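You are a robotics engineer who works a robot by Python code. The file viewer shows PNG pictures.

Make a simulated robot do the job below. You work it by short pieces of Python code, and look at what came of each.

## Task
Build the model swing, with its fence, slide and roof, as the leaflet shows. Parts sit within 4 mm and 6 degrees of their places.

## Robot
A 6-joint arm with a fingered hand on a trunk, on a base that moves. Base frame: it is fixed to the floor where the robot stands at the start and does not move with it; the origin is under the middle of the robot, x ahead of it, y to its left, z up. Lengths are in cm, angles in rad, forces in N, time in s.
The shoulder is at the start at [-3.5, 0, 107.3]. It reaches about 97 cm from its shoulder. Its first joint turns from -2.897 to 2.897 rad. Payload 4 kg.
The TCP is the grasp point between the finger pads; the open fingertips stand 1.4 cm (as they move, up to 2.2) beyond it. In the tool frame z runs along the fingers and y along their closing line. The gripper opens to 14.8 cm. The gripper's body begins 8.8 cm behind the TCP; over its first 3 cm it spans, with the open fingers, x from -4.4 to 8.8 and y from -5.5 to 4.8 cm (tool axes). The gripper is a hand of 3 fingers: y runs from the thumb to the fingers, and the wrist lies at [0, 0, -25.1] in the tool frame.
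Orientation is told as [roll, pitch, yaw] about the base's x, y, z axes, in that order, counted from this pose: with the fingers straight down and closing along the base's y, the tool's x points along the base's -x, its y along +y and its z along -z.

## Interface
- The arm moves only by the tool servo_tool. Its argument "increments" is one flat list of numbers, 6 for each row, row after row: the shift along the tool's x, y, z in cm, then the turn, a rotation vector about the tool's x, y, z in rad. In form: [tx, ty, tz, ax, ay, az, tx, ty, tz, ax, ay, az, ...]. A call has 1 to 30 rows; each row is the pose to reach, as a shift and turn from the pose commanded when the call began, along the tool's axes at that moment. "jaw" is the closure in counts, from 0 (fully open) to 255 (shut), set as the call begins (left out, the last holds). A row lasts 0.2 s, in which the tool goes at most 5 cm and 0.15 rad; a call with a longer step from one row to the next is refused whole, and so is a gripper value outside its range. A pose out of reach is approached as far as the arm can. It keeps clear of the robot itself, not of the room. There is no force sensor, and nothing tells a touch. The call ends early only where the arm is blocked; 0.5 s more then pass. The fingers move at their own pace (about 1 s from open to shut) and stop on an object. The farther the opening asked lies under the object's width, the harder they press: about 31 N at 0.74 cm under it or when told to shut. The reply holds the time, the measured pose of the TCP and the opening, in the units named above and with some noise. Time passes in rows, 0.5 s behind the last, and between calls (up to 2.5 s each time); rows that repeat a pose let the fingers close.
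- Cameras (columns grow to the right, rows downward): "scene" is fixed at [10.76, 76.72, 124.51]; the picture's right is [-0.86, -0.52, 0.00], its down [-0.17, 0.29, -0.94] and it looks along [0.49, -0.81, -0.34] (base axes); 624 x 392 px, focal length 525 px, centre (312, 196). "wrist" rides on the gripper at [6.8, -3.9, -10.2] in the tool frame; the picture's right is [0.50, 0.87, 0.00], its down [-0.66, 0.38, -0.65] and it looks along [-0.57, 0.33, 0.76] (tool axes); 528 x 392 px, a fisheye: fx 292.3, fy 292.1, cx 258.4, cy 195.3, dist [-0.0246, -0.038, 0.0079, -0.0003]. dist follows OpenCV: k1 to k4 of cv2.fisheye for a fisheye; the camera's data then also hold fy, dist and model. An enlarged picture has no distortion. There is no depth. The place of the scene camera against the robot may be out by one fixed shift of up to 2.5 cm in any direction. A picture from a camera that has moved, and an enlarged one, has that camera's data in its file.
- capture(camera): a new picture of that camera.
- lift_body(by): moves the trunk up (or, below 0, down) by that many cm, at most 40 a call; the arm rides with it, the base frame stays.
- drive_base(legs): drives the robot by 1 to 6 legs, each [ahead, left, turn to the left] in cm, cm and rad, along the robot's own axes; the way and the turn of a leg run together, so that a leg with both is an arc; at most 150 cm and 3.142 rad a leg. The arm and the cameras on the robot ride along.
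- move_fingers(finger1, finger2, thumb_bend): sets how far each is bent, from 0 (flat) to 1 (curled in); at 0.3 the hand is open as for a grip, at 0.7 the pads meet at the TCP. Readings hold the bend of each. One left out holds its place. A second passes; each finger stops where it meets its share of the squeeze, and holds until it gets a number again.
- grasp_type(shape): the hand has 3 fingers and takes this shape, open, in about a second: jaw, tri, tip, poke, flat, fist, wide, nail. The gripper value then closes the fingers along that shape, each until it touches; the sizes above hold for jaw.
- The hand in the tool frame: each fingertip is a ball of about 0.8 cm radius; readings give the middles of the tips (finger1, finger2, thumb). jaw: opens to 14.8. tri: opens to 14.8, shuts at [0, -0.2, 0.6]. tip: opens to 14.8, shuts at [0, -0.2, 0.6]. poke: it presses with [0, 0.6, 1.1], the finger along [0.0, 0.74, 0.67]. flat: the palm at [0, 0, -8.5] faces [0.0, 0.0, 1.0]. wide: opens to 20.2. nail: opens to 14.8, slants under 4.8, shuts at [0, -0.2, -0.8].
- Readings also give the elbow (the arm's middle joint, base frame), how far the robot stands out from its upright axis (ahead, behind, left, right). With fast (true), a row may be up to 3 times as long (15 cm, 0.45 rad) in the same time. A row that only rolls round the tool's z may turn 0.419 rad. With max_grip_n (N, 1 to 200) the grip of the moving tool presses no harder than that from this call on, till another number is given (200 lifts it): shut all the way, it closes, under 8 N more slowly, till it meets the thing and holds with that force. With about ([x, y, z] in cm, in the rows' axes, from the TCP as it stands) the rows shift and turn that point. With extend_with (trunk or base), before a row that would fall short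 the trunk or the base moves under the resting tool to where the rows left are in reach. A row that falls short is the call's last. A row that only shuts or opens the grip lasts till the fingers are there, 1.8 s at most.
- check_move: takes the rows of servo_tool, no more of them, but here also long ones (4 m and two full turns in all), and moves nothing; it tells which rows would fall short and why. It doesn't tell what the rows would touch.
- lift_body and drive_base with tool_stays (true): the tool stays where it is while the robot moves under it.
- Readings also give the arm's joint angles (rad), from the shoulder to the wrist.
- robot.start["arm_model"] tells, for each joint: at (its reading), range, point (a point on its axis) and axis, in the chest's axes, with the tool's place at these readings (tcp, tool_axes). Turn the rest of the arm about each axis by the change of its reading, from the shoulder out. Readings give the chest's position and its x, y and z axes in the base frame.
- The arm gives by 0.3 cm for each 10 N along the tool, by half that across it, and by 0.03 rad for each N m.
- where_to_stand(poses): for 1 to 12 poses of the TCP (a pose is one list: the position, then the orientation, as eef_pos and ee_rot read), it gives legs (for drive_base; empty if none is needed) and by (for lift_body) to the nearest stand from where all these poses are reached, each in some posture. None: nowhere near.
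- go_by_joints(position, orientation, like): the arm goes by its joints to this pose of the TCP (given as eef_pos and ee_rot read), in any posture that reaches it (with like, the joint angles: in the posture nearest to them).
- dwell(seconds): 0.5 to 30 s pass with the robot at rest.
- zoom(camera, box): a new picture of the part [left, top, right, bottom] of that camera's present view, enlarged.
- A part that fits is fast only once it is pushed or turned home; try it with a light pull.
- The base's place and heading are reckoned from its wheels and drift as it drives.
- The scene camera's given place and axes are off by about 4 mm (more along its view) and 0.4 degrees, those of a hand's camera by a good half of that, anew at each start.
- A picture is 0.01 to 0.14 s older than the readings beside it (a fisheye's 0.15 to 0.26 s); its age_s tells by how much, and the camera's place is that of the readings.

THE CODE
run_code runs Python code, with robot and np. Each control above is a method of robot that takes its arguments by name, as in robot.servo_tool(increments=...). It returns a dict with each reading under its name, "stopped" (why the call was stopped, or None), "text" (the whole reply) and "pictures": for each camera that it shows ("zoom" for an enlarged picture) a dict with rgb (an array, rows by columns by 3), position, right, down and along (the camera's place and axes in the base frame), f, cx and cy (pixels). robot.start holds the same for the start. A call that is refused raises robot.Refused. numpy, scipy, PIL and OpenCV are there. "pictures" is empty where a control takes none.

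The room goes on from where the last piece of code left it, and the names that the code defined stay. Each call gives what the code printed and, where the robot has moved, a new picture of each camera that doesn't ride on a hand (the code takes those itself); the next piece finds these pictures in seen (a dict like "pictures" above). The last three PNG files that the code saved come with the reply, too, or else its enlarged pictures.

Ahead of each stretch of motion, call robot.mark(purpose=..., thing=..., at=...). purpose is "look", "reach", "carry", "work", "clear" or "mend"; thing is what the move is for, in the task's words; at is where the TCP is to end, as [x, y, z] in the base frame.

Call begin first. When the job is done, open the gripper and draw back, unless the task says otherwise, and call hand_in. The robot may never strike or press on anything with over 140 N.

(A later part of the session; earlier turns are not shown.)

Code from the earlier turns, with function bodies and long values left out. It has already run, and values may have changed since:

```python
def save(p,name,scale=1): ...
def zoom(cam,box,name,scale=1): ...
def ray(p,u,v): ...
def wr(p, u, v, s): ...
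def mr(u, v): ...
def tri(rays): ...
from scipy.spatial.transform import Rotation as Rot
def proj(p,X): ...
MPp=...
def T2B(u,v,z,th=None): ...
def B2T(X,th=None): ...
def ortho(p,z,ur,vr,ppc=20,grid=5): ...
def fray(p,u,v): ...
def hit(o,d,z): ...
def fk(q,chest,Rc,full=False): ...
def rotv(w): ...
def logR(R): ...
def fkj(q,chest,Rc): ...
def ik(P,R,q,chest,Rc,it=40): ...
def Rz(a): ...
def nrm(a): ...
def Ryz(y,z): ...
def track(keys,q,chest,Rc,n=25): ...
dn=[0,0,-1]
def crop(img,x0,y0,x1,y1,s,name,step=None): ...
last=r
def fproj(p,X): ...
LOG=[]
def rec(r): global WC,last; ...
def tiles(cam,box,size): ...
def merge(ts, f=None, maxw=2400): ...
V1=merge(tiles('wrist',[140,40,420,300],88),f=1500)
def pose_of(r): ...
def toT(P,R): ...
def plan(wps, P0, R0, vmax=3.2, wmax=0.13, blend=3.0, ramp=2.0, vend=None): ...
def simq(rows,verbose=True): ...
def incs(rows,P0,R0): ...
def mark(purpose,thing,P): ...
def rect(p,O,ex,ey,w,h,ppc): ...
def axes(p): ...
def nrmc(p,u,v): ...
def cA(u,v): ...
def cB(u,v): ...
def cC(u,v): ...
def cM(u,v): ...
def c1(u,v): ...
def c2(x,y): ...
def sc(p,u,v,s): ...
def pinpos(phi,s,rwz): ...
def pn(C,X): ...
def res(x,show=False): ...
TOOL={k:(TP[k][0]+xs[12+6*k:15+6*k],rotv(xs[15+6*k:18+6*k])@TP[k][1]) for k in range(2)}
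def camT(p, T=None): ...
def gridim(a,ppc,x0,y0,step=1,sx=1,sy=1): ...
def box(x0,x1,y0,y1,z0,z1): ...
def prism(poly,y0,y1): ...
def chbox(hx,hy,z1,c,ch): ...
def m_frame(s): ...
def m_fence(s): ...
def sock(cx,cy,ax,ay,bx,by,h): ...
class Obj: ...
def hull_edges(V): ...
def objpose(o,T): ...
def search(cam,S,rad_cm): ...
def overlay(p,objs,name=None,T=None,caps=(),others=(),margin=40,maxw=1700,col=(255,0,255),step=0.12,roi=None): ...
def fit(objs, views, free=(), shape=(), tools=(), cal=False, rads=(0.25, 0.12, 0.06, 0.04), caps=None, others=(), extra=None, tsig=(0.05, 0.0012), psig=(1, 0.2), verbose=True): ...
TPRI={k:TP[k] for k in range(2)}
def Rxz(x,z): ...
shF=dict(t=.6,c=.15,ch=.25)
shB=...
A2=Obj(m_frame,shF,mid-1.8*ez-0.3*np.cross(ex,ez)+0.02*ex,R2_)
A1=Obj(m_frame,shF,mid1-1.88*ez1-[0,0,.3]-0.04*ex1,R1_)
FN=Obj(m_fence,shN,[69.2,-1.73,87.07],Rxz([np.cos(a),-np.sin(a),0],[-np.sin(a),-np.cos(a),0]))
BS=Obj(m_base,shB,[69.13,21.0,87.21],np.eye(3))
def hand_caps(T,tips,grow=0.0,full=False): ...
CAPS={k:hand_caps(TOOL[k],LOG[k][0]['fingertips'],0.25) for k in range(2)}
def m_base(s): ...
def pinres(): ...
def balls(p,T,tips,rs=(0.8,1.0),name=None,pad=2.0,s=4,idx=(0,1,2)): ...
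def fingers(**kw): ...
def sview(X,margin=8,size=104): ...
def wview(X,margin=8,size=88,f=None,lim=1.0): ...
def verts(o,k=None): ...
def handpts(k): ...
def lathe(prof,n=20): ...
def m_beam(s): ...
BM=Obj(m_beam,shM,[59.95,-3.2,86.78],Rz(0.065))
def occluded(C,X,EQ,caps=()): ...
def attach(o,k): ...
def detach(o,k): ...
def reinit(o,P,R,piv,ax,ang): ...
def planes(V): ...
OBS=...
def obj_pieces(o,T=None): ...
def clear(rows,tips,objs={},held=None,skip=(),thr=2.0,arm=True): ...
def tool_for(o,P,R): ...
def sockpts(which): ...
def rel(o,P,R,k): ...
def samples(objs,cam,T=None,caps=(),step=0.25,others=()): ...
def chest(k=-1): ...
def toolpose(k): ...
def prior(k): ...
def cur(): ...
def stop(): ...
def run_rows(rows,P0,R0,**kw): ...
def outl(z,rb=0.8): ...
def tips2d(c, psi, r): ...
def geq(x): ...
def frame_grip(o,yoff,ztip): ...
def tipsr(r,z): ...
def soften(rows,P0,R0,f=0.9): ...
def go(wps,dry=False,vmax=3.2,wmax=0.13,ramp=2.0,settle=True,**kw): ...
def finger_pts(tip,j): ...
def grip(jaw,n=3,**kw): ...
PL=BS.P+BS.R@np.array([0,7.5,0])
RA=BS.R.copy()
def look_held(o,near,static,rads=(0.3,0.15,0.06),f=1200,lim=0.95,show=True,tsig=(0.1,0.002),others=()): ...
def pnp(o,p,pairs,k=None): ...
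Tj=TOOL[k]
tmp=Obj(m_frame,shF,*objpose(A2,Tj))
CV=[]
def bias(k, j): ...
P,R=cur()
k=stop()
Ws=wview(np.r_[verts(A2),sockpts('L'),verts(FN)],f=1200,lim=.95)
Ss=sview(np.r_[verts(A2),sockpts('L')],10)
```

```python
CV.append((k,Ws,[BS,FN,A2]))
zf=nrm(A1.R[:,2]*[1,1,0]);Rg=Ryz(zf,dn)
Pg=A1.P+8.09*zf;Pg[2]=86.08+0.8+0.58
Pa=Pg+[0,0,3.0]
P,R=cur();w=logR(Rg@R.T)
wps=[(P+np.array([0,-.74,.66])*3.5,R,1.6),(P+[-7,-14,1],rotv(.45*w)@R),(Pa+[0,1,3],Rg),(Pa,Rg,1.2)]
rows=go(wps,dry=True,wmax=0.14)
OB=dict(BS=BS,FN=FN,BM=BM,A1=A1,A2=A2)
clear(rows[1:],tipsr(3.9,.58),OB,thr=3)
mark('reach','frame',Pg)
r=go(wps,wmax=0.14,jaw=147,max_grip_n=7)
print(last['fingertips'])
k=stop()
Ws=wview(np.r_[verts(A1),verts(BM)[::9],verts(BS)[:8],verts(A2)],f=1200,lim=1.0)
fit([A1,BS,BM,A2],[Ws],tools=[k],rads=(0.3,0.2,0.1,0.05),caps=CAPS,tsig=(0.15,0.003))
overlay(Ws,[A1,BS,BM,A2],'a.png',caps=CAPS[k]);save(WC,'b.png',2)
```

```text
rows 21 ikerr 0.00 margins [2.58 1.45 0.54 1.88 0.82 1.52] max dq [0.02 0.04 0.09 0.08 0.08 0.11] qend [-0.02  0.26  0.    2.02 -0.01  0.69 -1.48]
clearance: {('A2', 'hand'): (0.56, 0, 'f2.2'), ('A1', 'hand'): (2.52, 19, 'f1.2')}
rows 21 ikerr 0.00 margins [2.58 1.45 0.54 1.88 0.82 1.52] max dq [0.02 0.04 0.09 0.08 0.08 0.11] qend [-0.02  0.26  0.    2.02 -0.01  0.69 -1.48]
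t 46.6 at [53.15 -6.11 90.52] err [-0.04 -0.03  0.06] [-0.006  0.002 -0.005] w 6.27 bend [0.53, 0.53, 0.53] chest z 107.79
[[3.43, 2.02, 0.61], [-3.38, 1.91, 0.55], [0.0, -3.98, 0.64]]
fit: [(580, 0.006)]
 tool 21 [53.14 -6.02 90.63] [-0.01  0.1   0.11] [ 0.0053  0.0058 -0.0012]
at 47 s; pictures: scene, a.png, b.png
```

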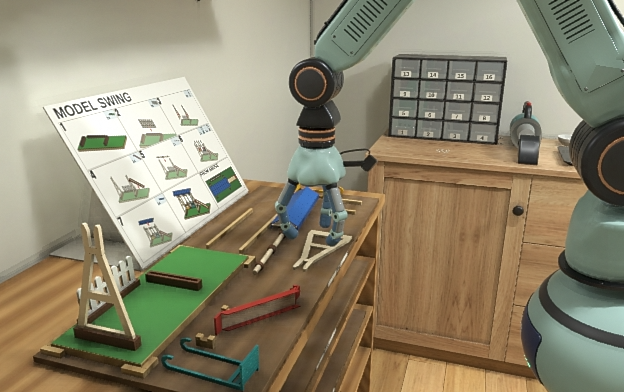

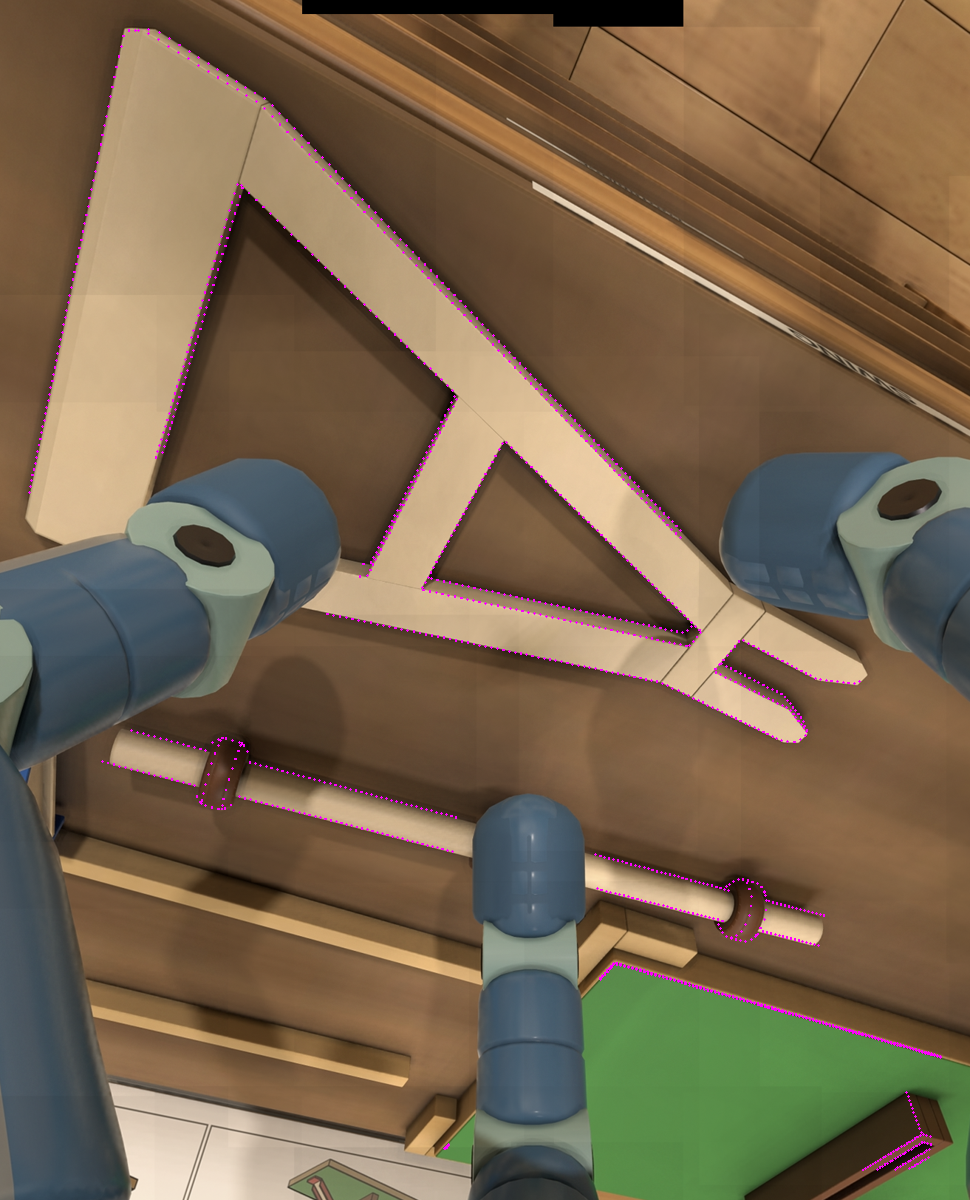

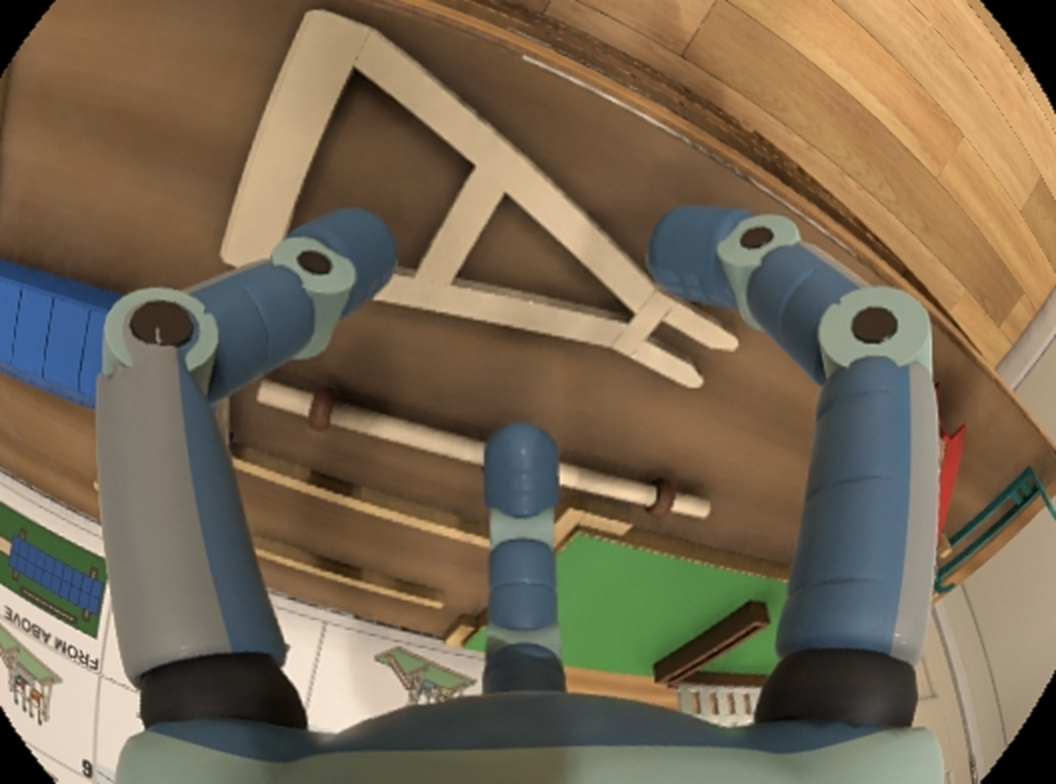

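```python
TOOL[k]=(TOOL[k][0]*.7+TPRI[k][0]*.3,Rot.from_matrix(np.array([TOOL[k][1],TPRI[k][1]])).mean().as_matrix())
r=go([(Pg+[0,0,0.5],Rg,1.2),(Pg-[0,0,0.06],Rg,0.35)],ramp=1.5)
k=stop()
Ws=wview(np.r_[verts(A1),verts(BM)[::9],verts(BS)[:8]],f=1200,lim=1.0);Ss=sview(np.r_[verts(A1),handpts(k)*0.6+0.4*TOOL[k][0]],6)
fit([A1,BS,BM],[Ws],tools=[k],rads=(0.3,0.2,0.1,0.05),caps=CAPS,tsig=(0.15,0.003))
def tipsin(o,k):
    for t in LOG[k][0]['fingertips']:
        X=TOOL[k][0]+TOOL[k][1]@np.array(t);P,R=objpose(o,TOOL[k]);print(X.round(2),(R.T@(X-P)).round(2))
tipsin(A1,k)
overlay(Ws,[A1],'a.png',caps=CAPS[k]);overlay(Ss,[A1],'b.png',caps=CAPS[k],margin=120)
```

```text
rows 7 ikerr 0.00 margins [2.84 1.72 0.52 2.85 1.31 1.52] max dq [0.   0.02 0.01 0.   0.03 0.  ] qend [-0.02  0.32  0.    2.04 -0.01  0.61 -1.48]
t 48.3 at [53.14 -6.16 87.57] err [-0.05 -0.08  0.17] [ 0.001 -0.005  0.003] w 6.33 bend [0.53, 0.53, 0.53] chest z 107.79
fit: [(601, 0.007)]
 tool 22 [53.09 -6.07 87.59] [-0.05  0.09  0.03] [0.0034 0.0036 0.0011]
[49.79 -3.83 86.99] [-3.54 -0.69 10.11]
[56.58 -4.37 87.06] [ 3.27 -0.74 10.02]
[ 52.83 -10.04  86.94] [-0.09 -0.62  4.12]
at 48 s; pictures: scene, a.png, b.png
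```

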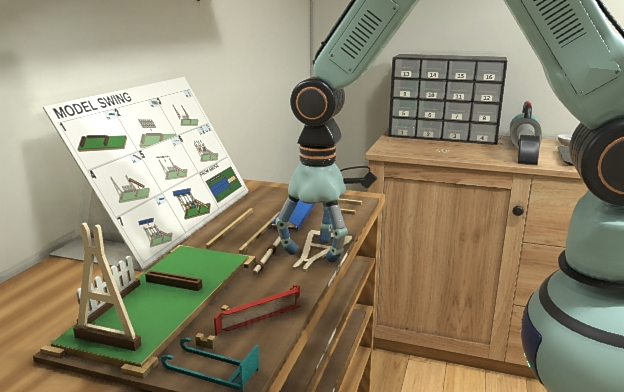

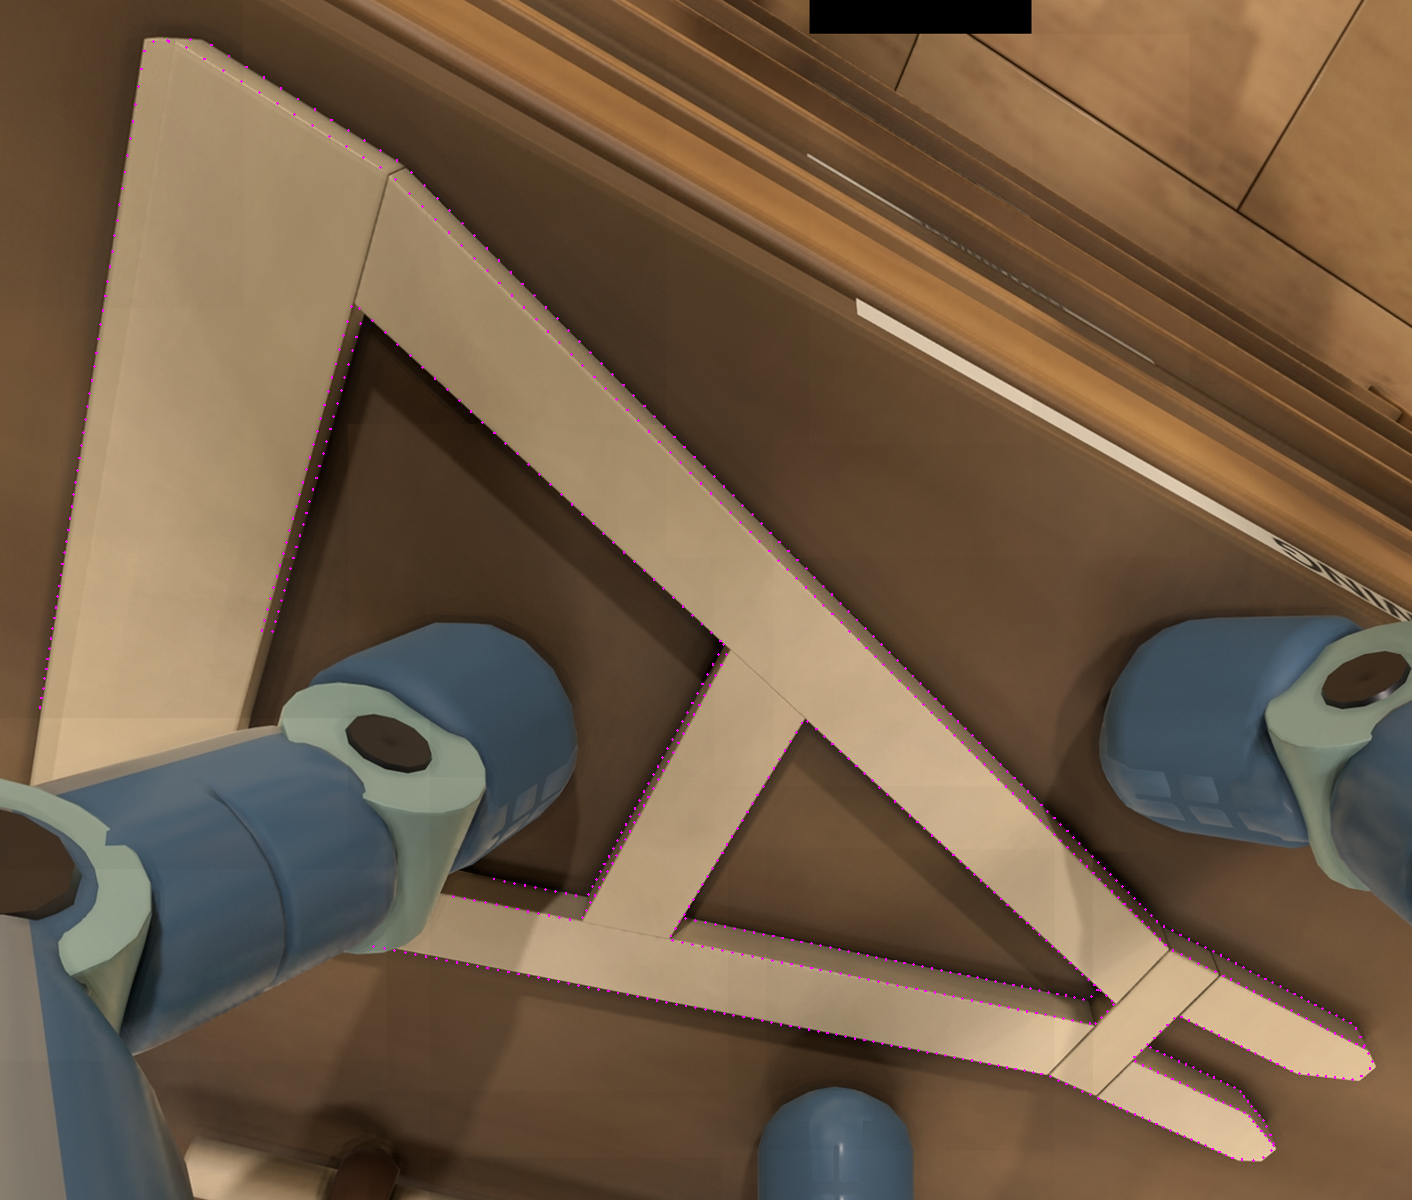

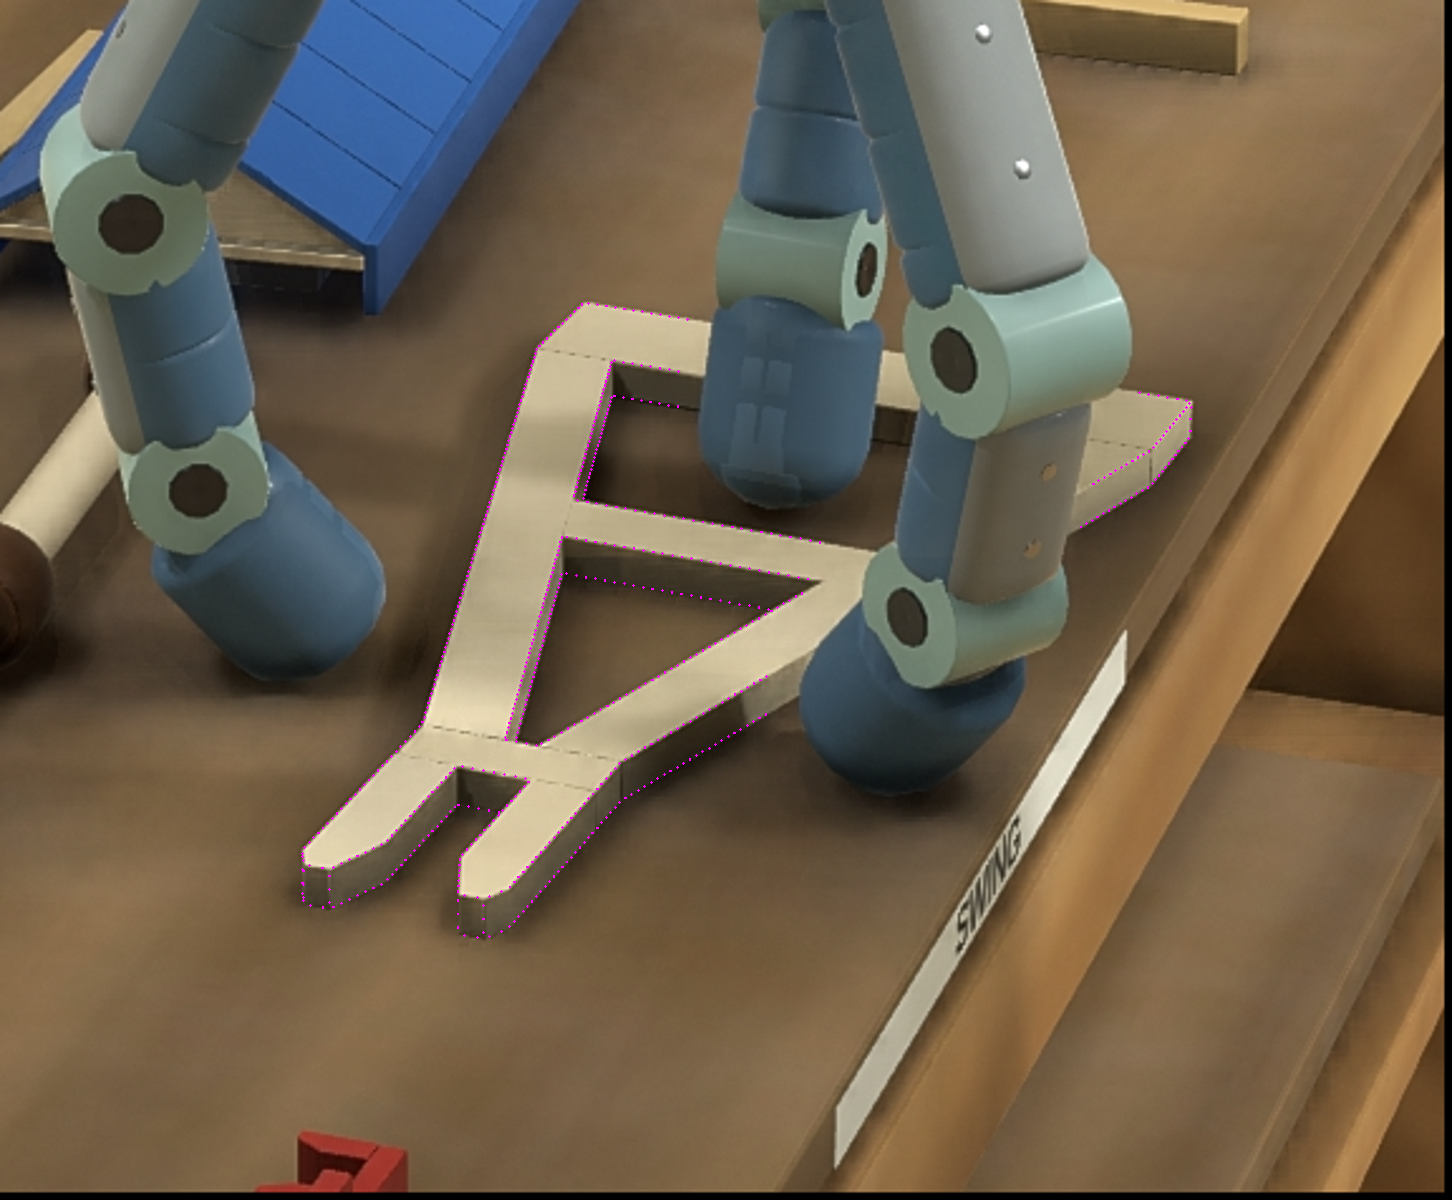

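```python
P,R=cur();j=k
r=go([(P+[0.08,0,-0.17],R,0.2)],ramp=0.3)
k=stop()
Ws=wview(np.r_[verts(A1),verts(BM)[::9],verts(BS)[:8]],f=1200,lim=1.0)
fit([A1,BS,BM],[Ws],tools=[k],rads=(0.3,0.2,0.1,0.05),caps=CAPS,tsig=(0.15,0.003))
print((TOOL[k][0]-TOOL[j][0]).round(3),last['fingertips']);tipsin(A1,k)
```

```text
rows 3 ikerr 0.00 margins [2.84 1.74 0.52 2.86 1.4  1.51] max dq [0.   0.   0.   0.01 0.   0.01] qend [-0.02  0.32  0.    2.04  0.    0.61 -1.49]
t 49.3 at [53.12 -6.09 87.59] err [-0.05 -0.02  0.17] [-0.002 -0.002  0.   ] w 6.33 bend [0.53, 0.53, 0.53] chest z 107.79
fit: [(605, 0.006)]
 tool 23 [53.14 -6.05 87.56] [ 0.02  0.04 -0.02] [0.0038 0.0034 0.0002]
[ 0.055  0.014 -0.028] [[3.38, 1.85, 0.46], [-3.38, 1.91, 0.55], [0.0, -3.98, 0.64]]
[49.89 -3.99 87.12] [-3.44 -0.82  9.95]
[56.64 -4.36 87.03] [ 3.32 -0.71 10.04]
[ 52.89 -10.02  86.9 ] [-0.03 -0.59  4.14]
at 49 s; pictures: scene, 550_zoom.png, 551_zoom.png, 552_zoom.png
```

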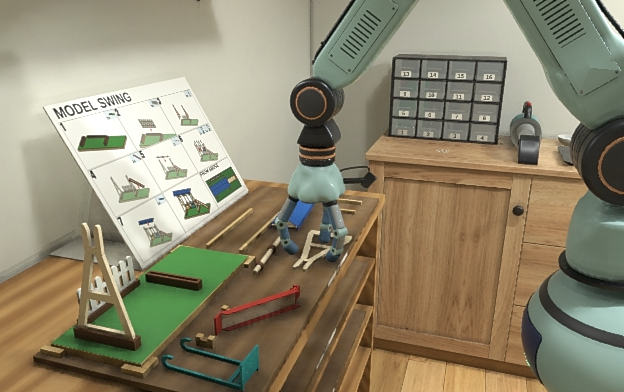

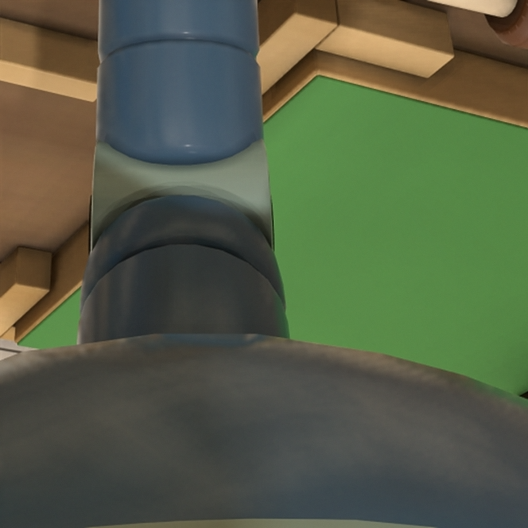

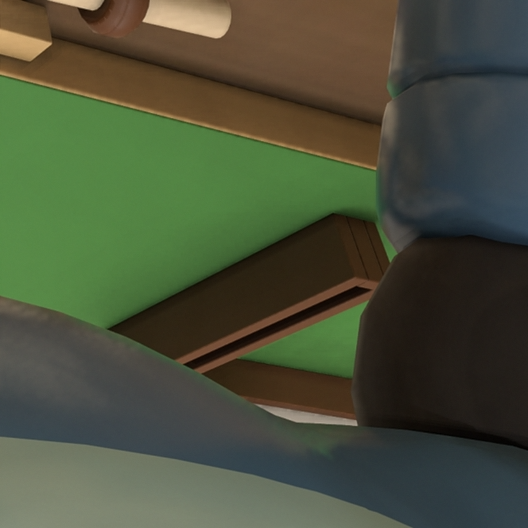

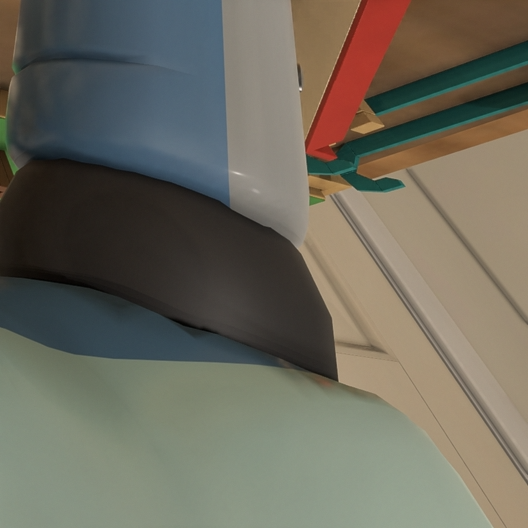

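```python
r=robot.servo_tool(increments=[0,0,-0.2,0,0,0]*3,jaw=190,max_grip_n=8);rec(r);print(r['t'],r['stopped'],r['width'],r['bend'],r['fingertips'])
k=stop()
Ws=wview(np.r_[verts(A1),verts(BM)[::9],verts(BS)[:8]],f=1200,lim=1.0);Ss=sview(np.r_[verts(A1),handpts(k)*0.6+0.4*TOOL[k][0]],6)
fit([A1,BS,BM],[Ws,(Ss,[A1])],free=[A1],tools=[k],rads=(0.3,0.2,0.1,0.05),caps=CAPS,tsig=(0.15,0.003))
tipsin(A1,k)
overlay(Ws,[A1],'a.png',caps=CAPS[k]);overlay(Ss,[A1],'b.png',caps=CAPS[k],margin=120)
```

```text
50.4 None 4.15 [0.59, 0.61, 0.59] [[2.41, 1.45, 0.5], [-2.23, 1.28, 0.5], [0.02, -2.51, 0.47]]
fit: [(479, 0.006), (277, 0.004)]
 obj [ 52.79 -14.    86.3 ] axes [[0.999, -0.042, 0.003], [0.003, -0.0, -1.0], [0.042, 0.999, -0.0]] sd [0.009 0.016 0.013 0.001 0.002 0.001]
 tool 24 [53.17 -6.05 87.56] [-0.02  0.02  0.04] [0.0054 0.0018 0.0017]
[50.86 -4.45 87.06] [-2.32 -0.77  9.46]
[55.48 -4.91 87.07] [ 2.31 -0.77  9.2 ]
[53.   -8.55 87.07] [-0.02 -0.78  5.45]
at 50 s; pictures: scene, a.png, b.png
```

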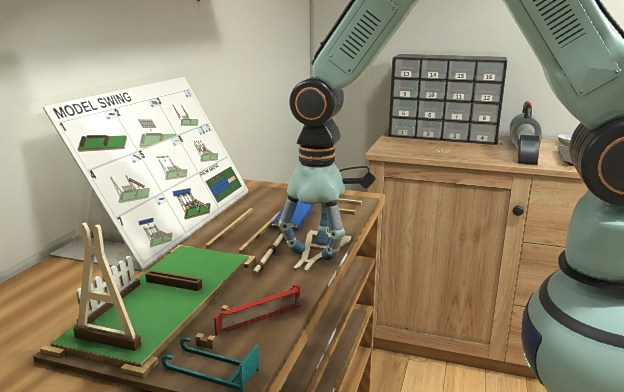

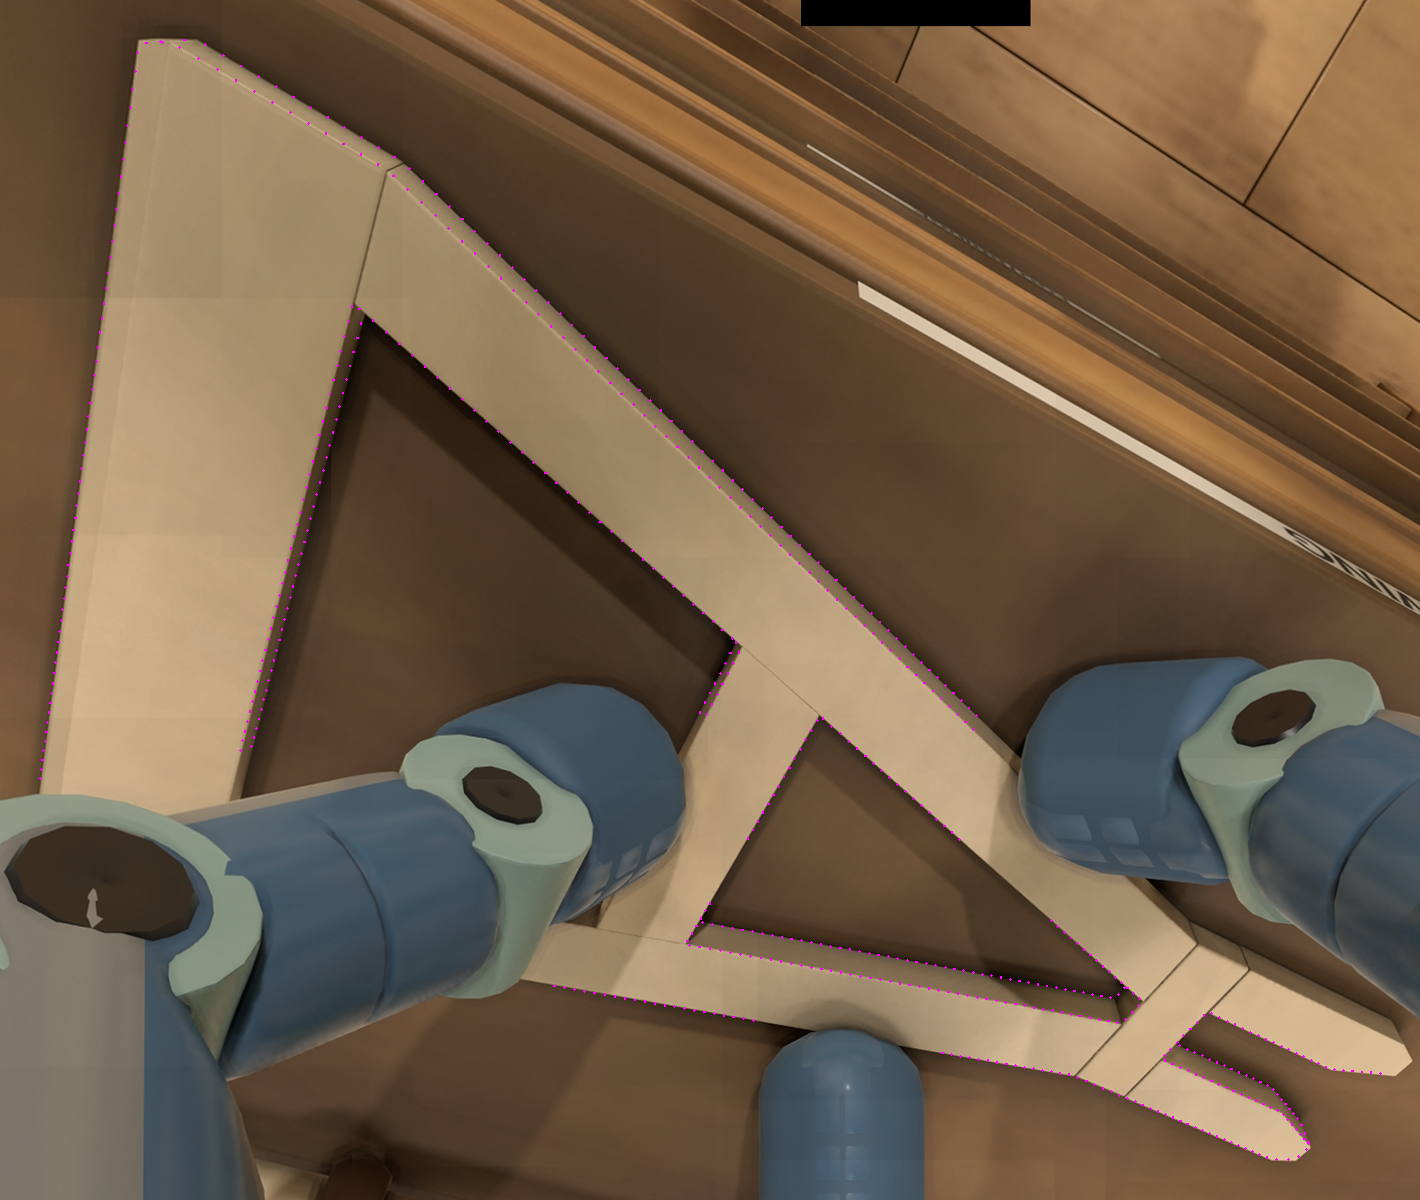

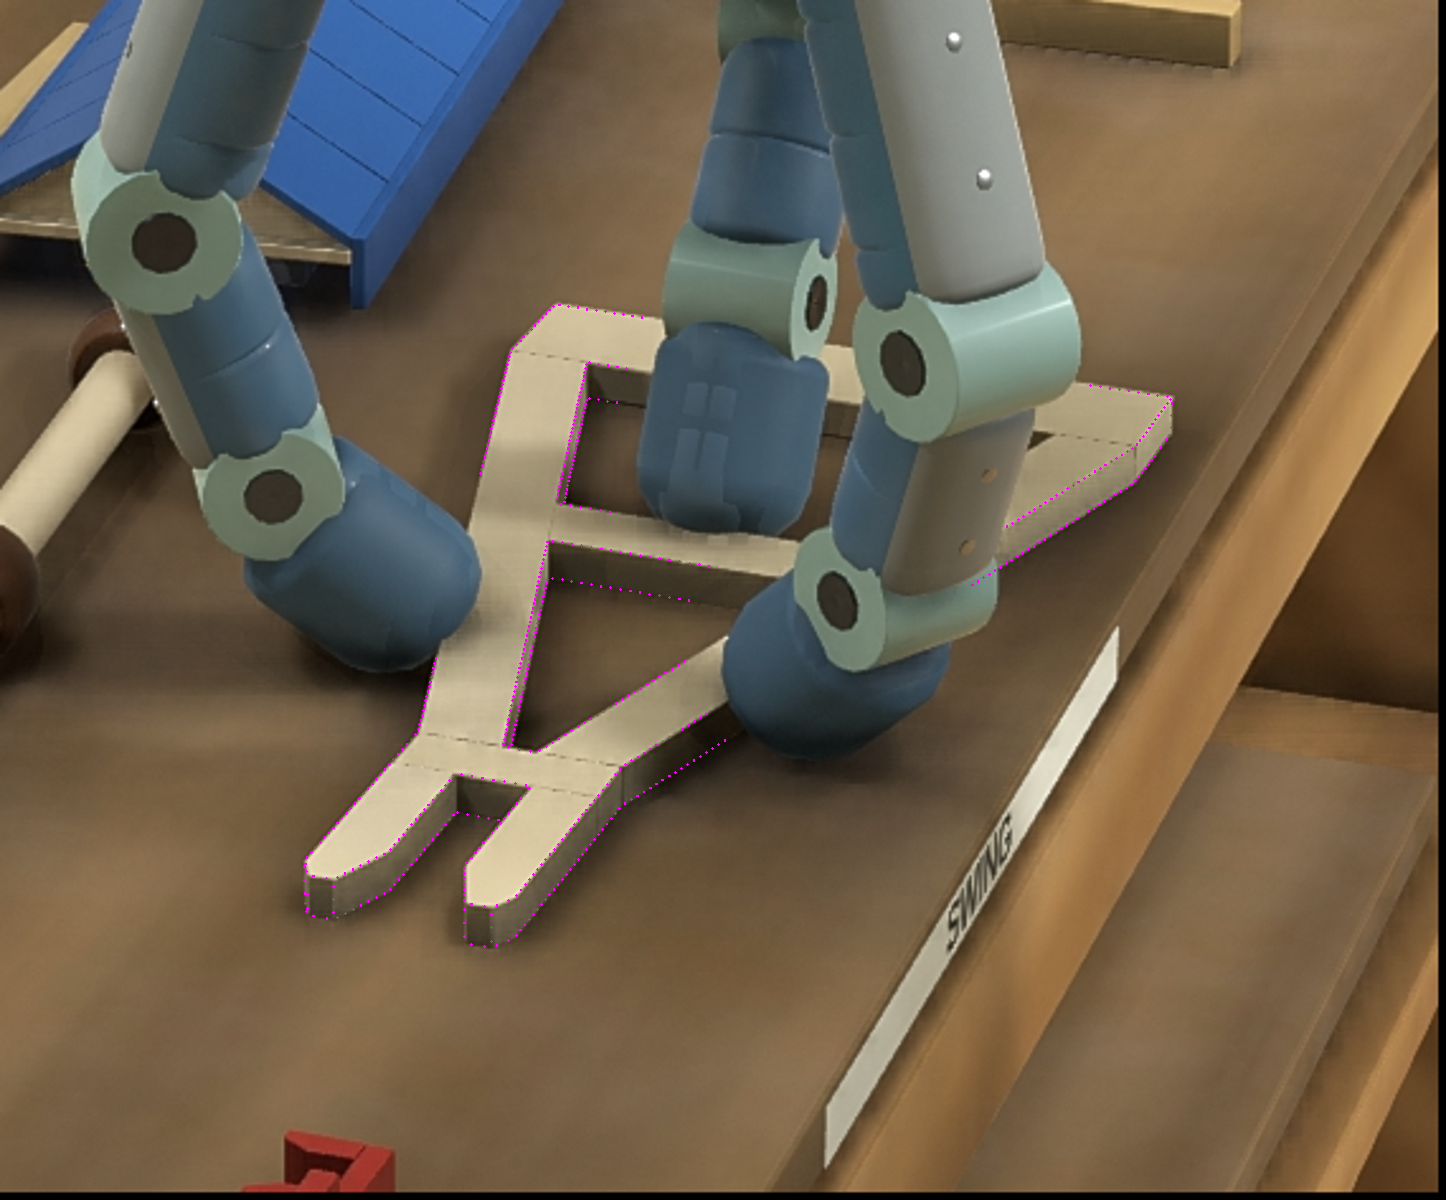

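```python
def backp(p,u,v,z):
    c_=camT(p);return hit(c_['position'],ray(c_,u+.5,v+.5),z)
print(backp(MPp,991+950,520,86.06),backp(MPp,875+950,710,86.06),backp(MPp,1180+950,200,86.06))
print(backp(V1,1455+100,750+200,86.06),backp(V1,1747+100,921+200,86.06),backp(V1,461+100,166+200,86.06))
def orthoT(p,z,ur,vr,ppc=60,step=1):
    return gridim(rect(camT(p),[ur[1],vr[1],z],[0,-1,0],[-1,0,0],vr[1]-vr[0],ur[1]-ur[0],ppc),ppc,vr[1],ur[1],step,-1,-1)
orthoT(MPp,86.06,(44,62),(-16,14)).save('a.png')
```

```text
[48.01298098 -8.00613408 86.06      ] [48.02694812  3.93067436 86.06      ] [ 48.20562784 -37.18822072  86.06      ]
[48.12117378 -8.66021865 86.06      ] [48.04608002  3.32124581 86.06      ] [ 48.26781218 -37.29403797  86.06      ]
at 50 s; pictures: a.png
```

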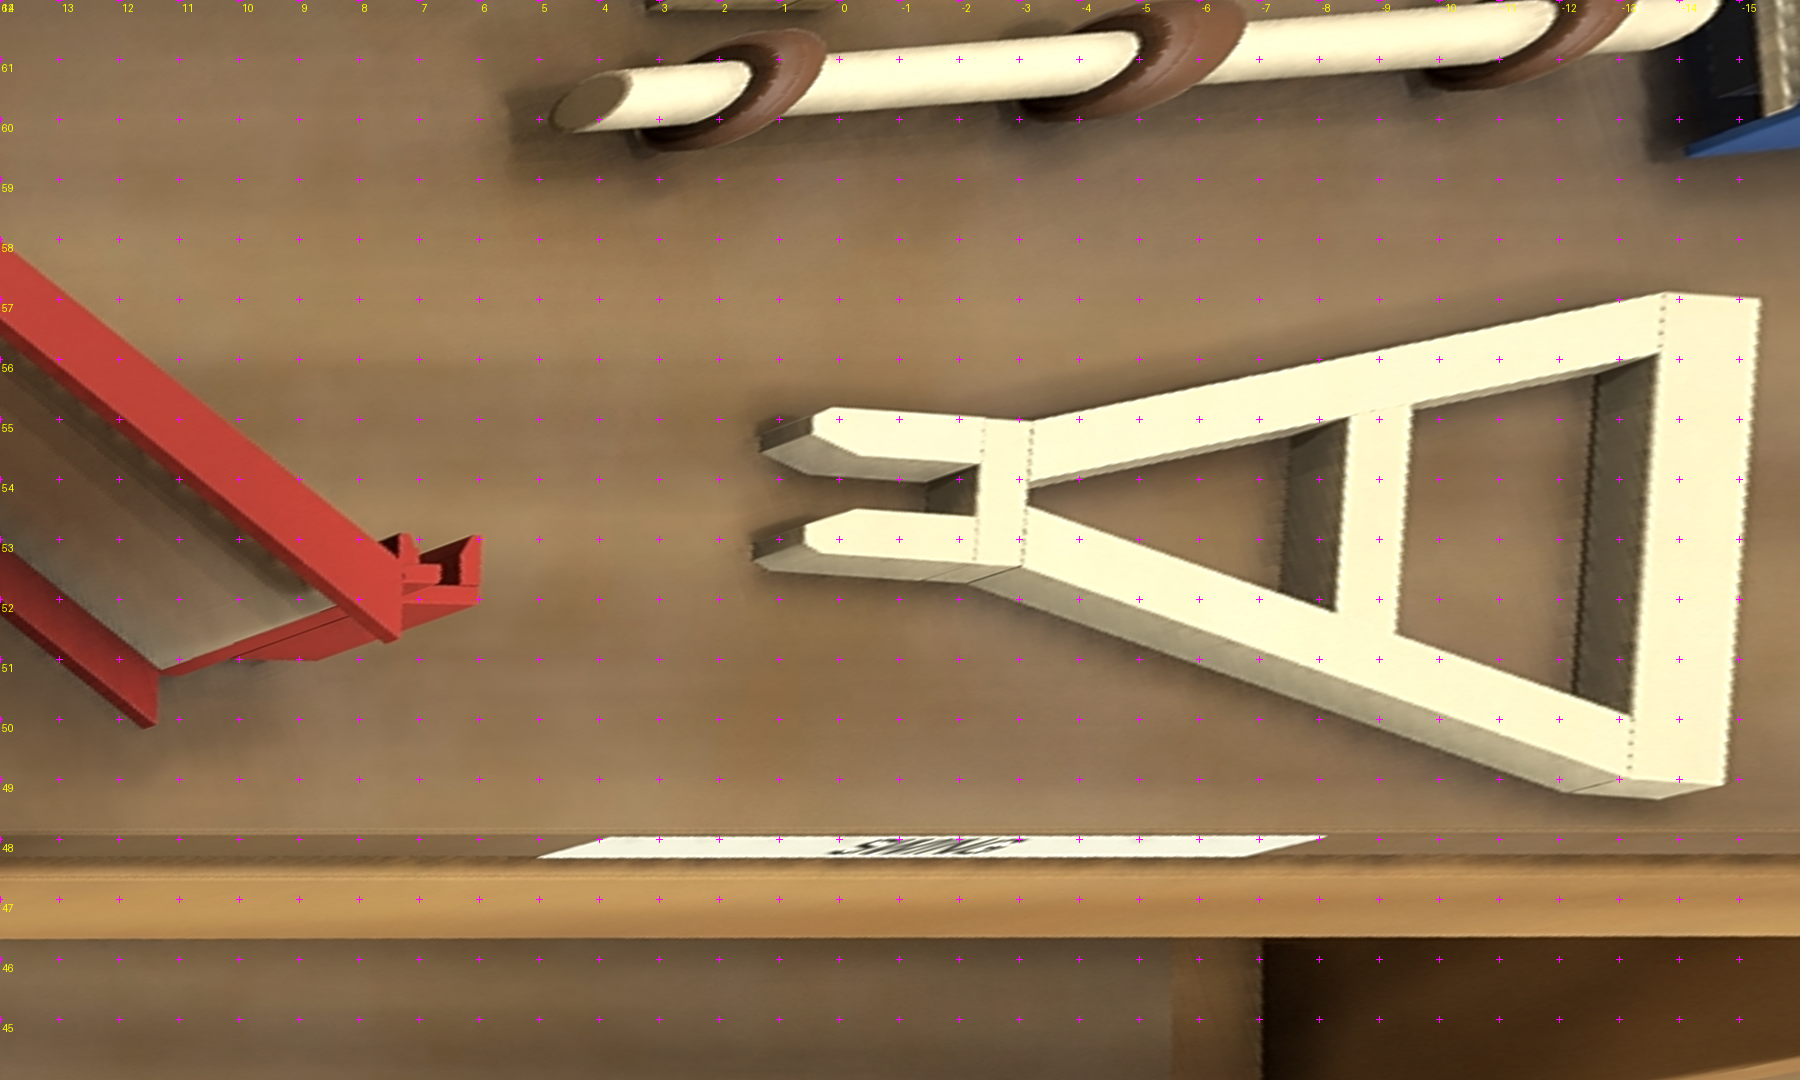

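```python
OBS['tray']=[box(48.1,76.1,-37.3,34.2,84,86.08)];OBS['table']=[box(47.7,96,-41,42,60,84.9)]
attach(A1,k)
al=np.radians(60);zt=np.array([-np.sin(al),np.cos(al),0]);Pw,Rw=objpose(A1,TOOL[k])
ang=np.arctan2(zt[1],zt[0])-np.arctan2(Rw[1,2],Rw[0,2]);print(np.degrees(ang))
com=Pw+5.77*Rw[:,2];comt=np.array([50.45,com[1]+1.0,com[2]])
P,R=cur()
wps=[]
for s in (0.25,.5,.75,1):
    Q=Rz(ang*s);c_=com+(comt-com)*s;wps.append((c_+Q@(P-com),Q@R))
rows=go(wps,dry=True,wmax=0.09);clear(rows,last['fingertips'],dict(BS=BS,BM=BM),A1,skip=('tray','table'),thr=3)
mark('work','frame',wps[-1][0])
r=go(wps,wmax=0.09);print(last['fingertips'])
k=stop()
Ws=wview(np.r_[verts(A1,k),verts(BM)[::9]],f=1200,lim=1.0);Ss=sview(np.r_[verts(A1,k),handpts(k)*0.6+0.4*TOOL[k][0]],6)
fit([A1],[Ws,Ss],free=[A1],tools=[k],rads=(0.3,0.2,0.1,0.05),caps=CAPS,tsig=(0.06,0.003))
tipsin(A1,k);Pw,Rw=objpose(A1,TOOL[k]);print('com',Pw+5.77*Rw[:,2],Rw.T.round(3))
overlay(Ws,[A1],'a.png',caps=CAPS[k]);overlay(Ss,[A1],'b.png',caps=CAPS[k],margin=120)
```

```text
62.38082471660615
rows 16 ikerr 0.00 margins [2.84 1.7  0.37 2.85 1.4  0.42] max dq [0.   0.01 0.01 0.01 0.01 0.09] qend [-0.02  0.24  0.    2.19  0.    0.55 -2.58]
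clearance: {('roof', 'held'): (0.71, 4, 'held'), ('BM', 'hand'): (2.54, 0, 'f1.1'), ('BM', 'held'): (2.03, 9, 'held')}
rows 16 ikerr 0.00 margins [2.84 1.7  0.37 2.85 1.4  0.42] max dq [0.   0.01 0.01 0.01 0.01 0.09] qend [-0.02  0.24  0.    2.19  0.    0.55 -2.58]
t 54.0 at [48.62 -6.14 87.73] err [ 0.04 -0.04  0.18] [-0.006 -0.009 -0.009] w 3.76 bend [0.59, 0.6, 0.6] chest z 107.79
[[2.39, 1.43, 0.62], [-2.37, 0.98, 0.44], [0.06, -2.26, 0.51]]
fit: [(77, 0.025), (196, 0.031)]
 obj [ 0.1  -7.93  1.19] axes [[-0.997, -0.001, -0.081], [-0.081, -0.017, 0.997], [-0.003, 1.0, 0.017]] sd [0.023 0.013 0.035 0.003 0.005 0.002]
 tool 25 [48.59 -6.12 87.69] [-0.03  0.02 -0.04] [0.0004 0.0003 0.0004]
[46.12 -7.4  87.06] [-2.24 -0.91  9.35]
[49.   -3.58 87.25] [ 2.52 -0.7   8.91]
[50.49 -7.35 87.19] [ 0.09 -0.77  5.66]
com [50.39278959 -7.32860403 86.4170609 ] [[ 0.524  0.848  0.083]
 [ 0.062  0.059 -0.996]
 [-0.849  0.527 -0.022]]
at 54 s; pictures: scene, a.png, b.png
```

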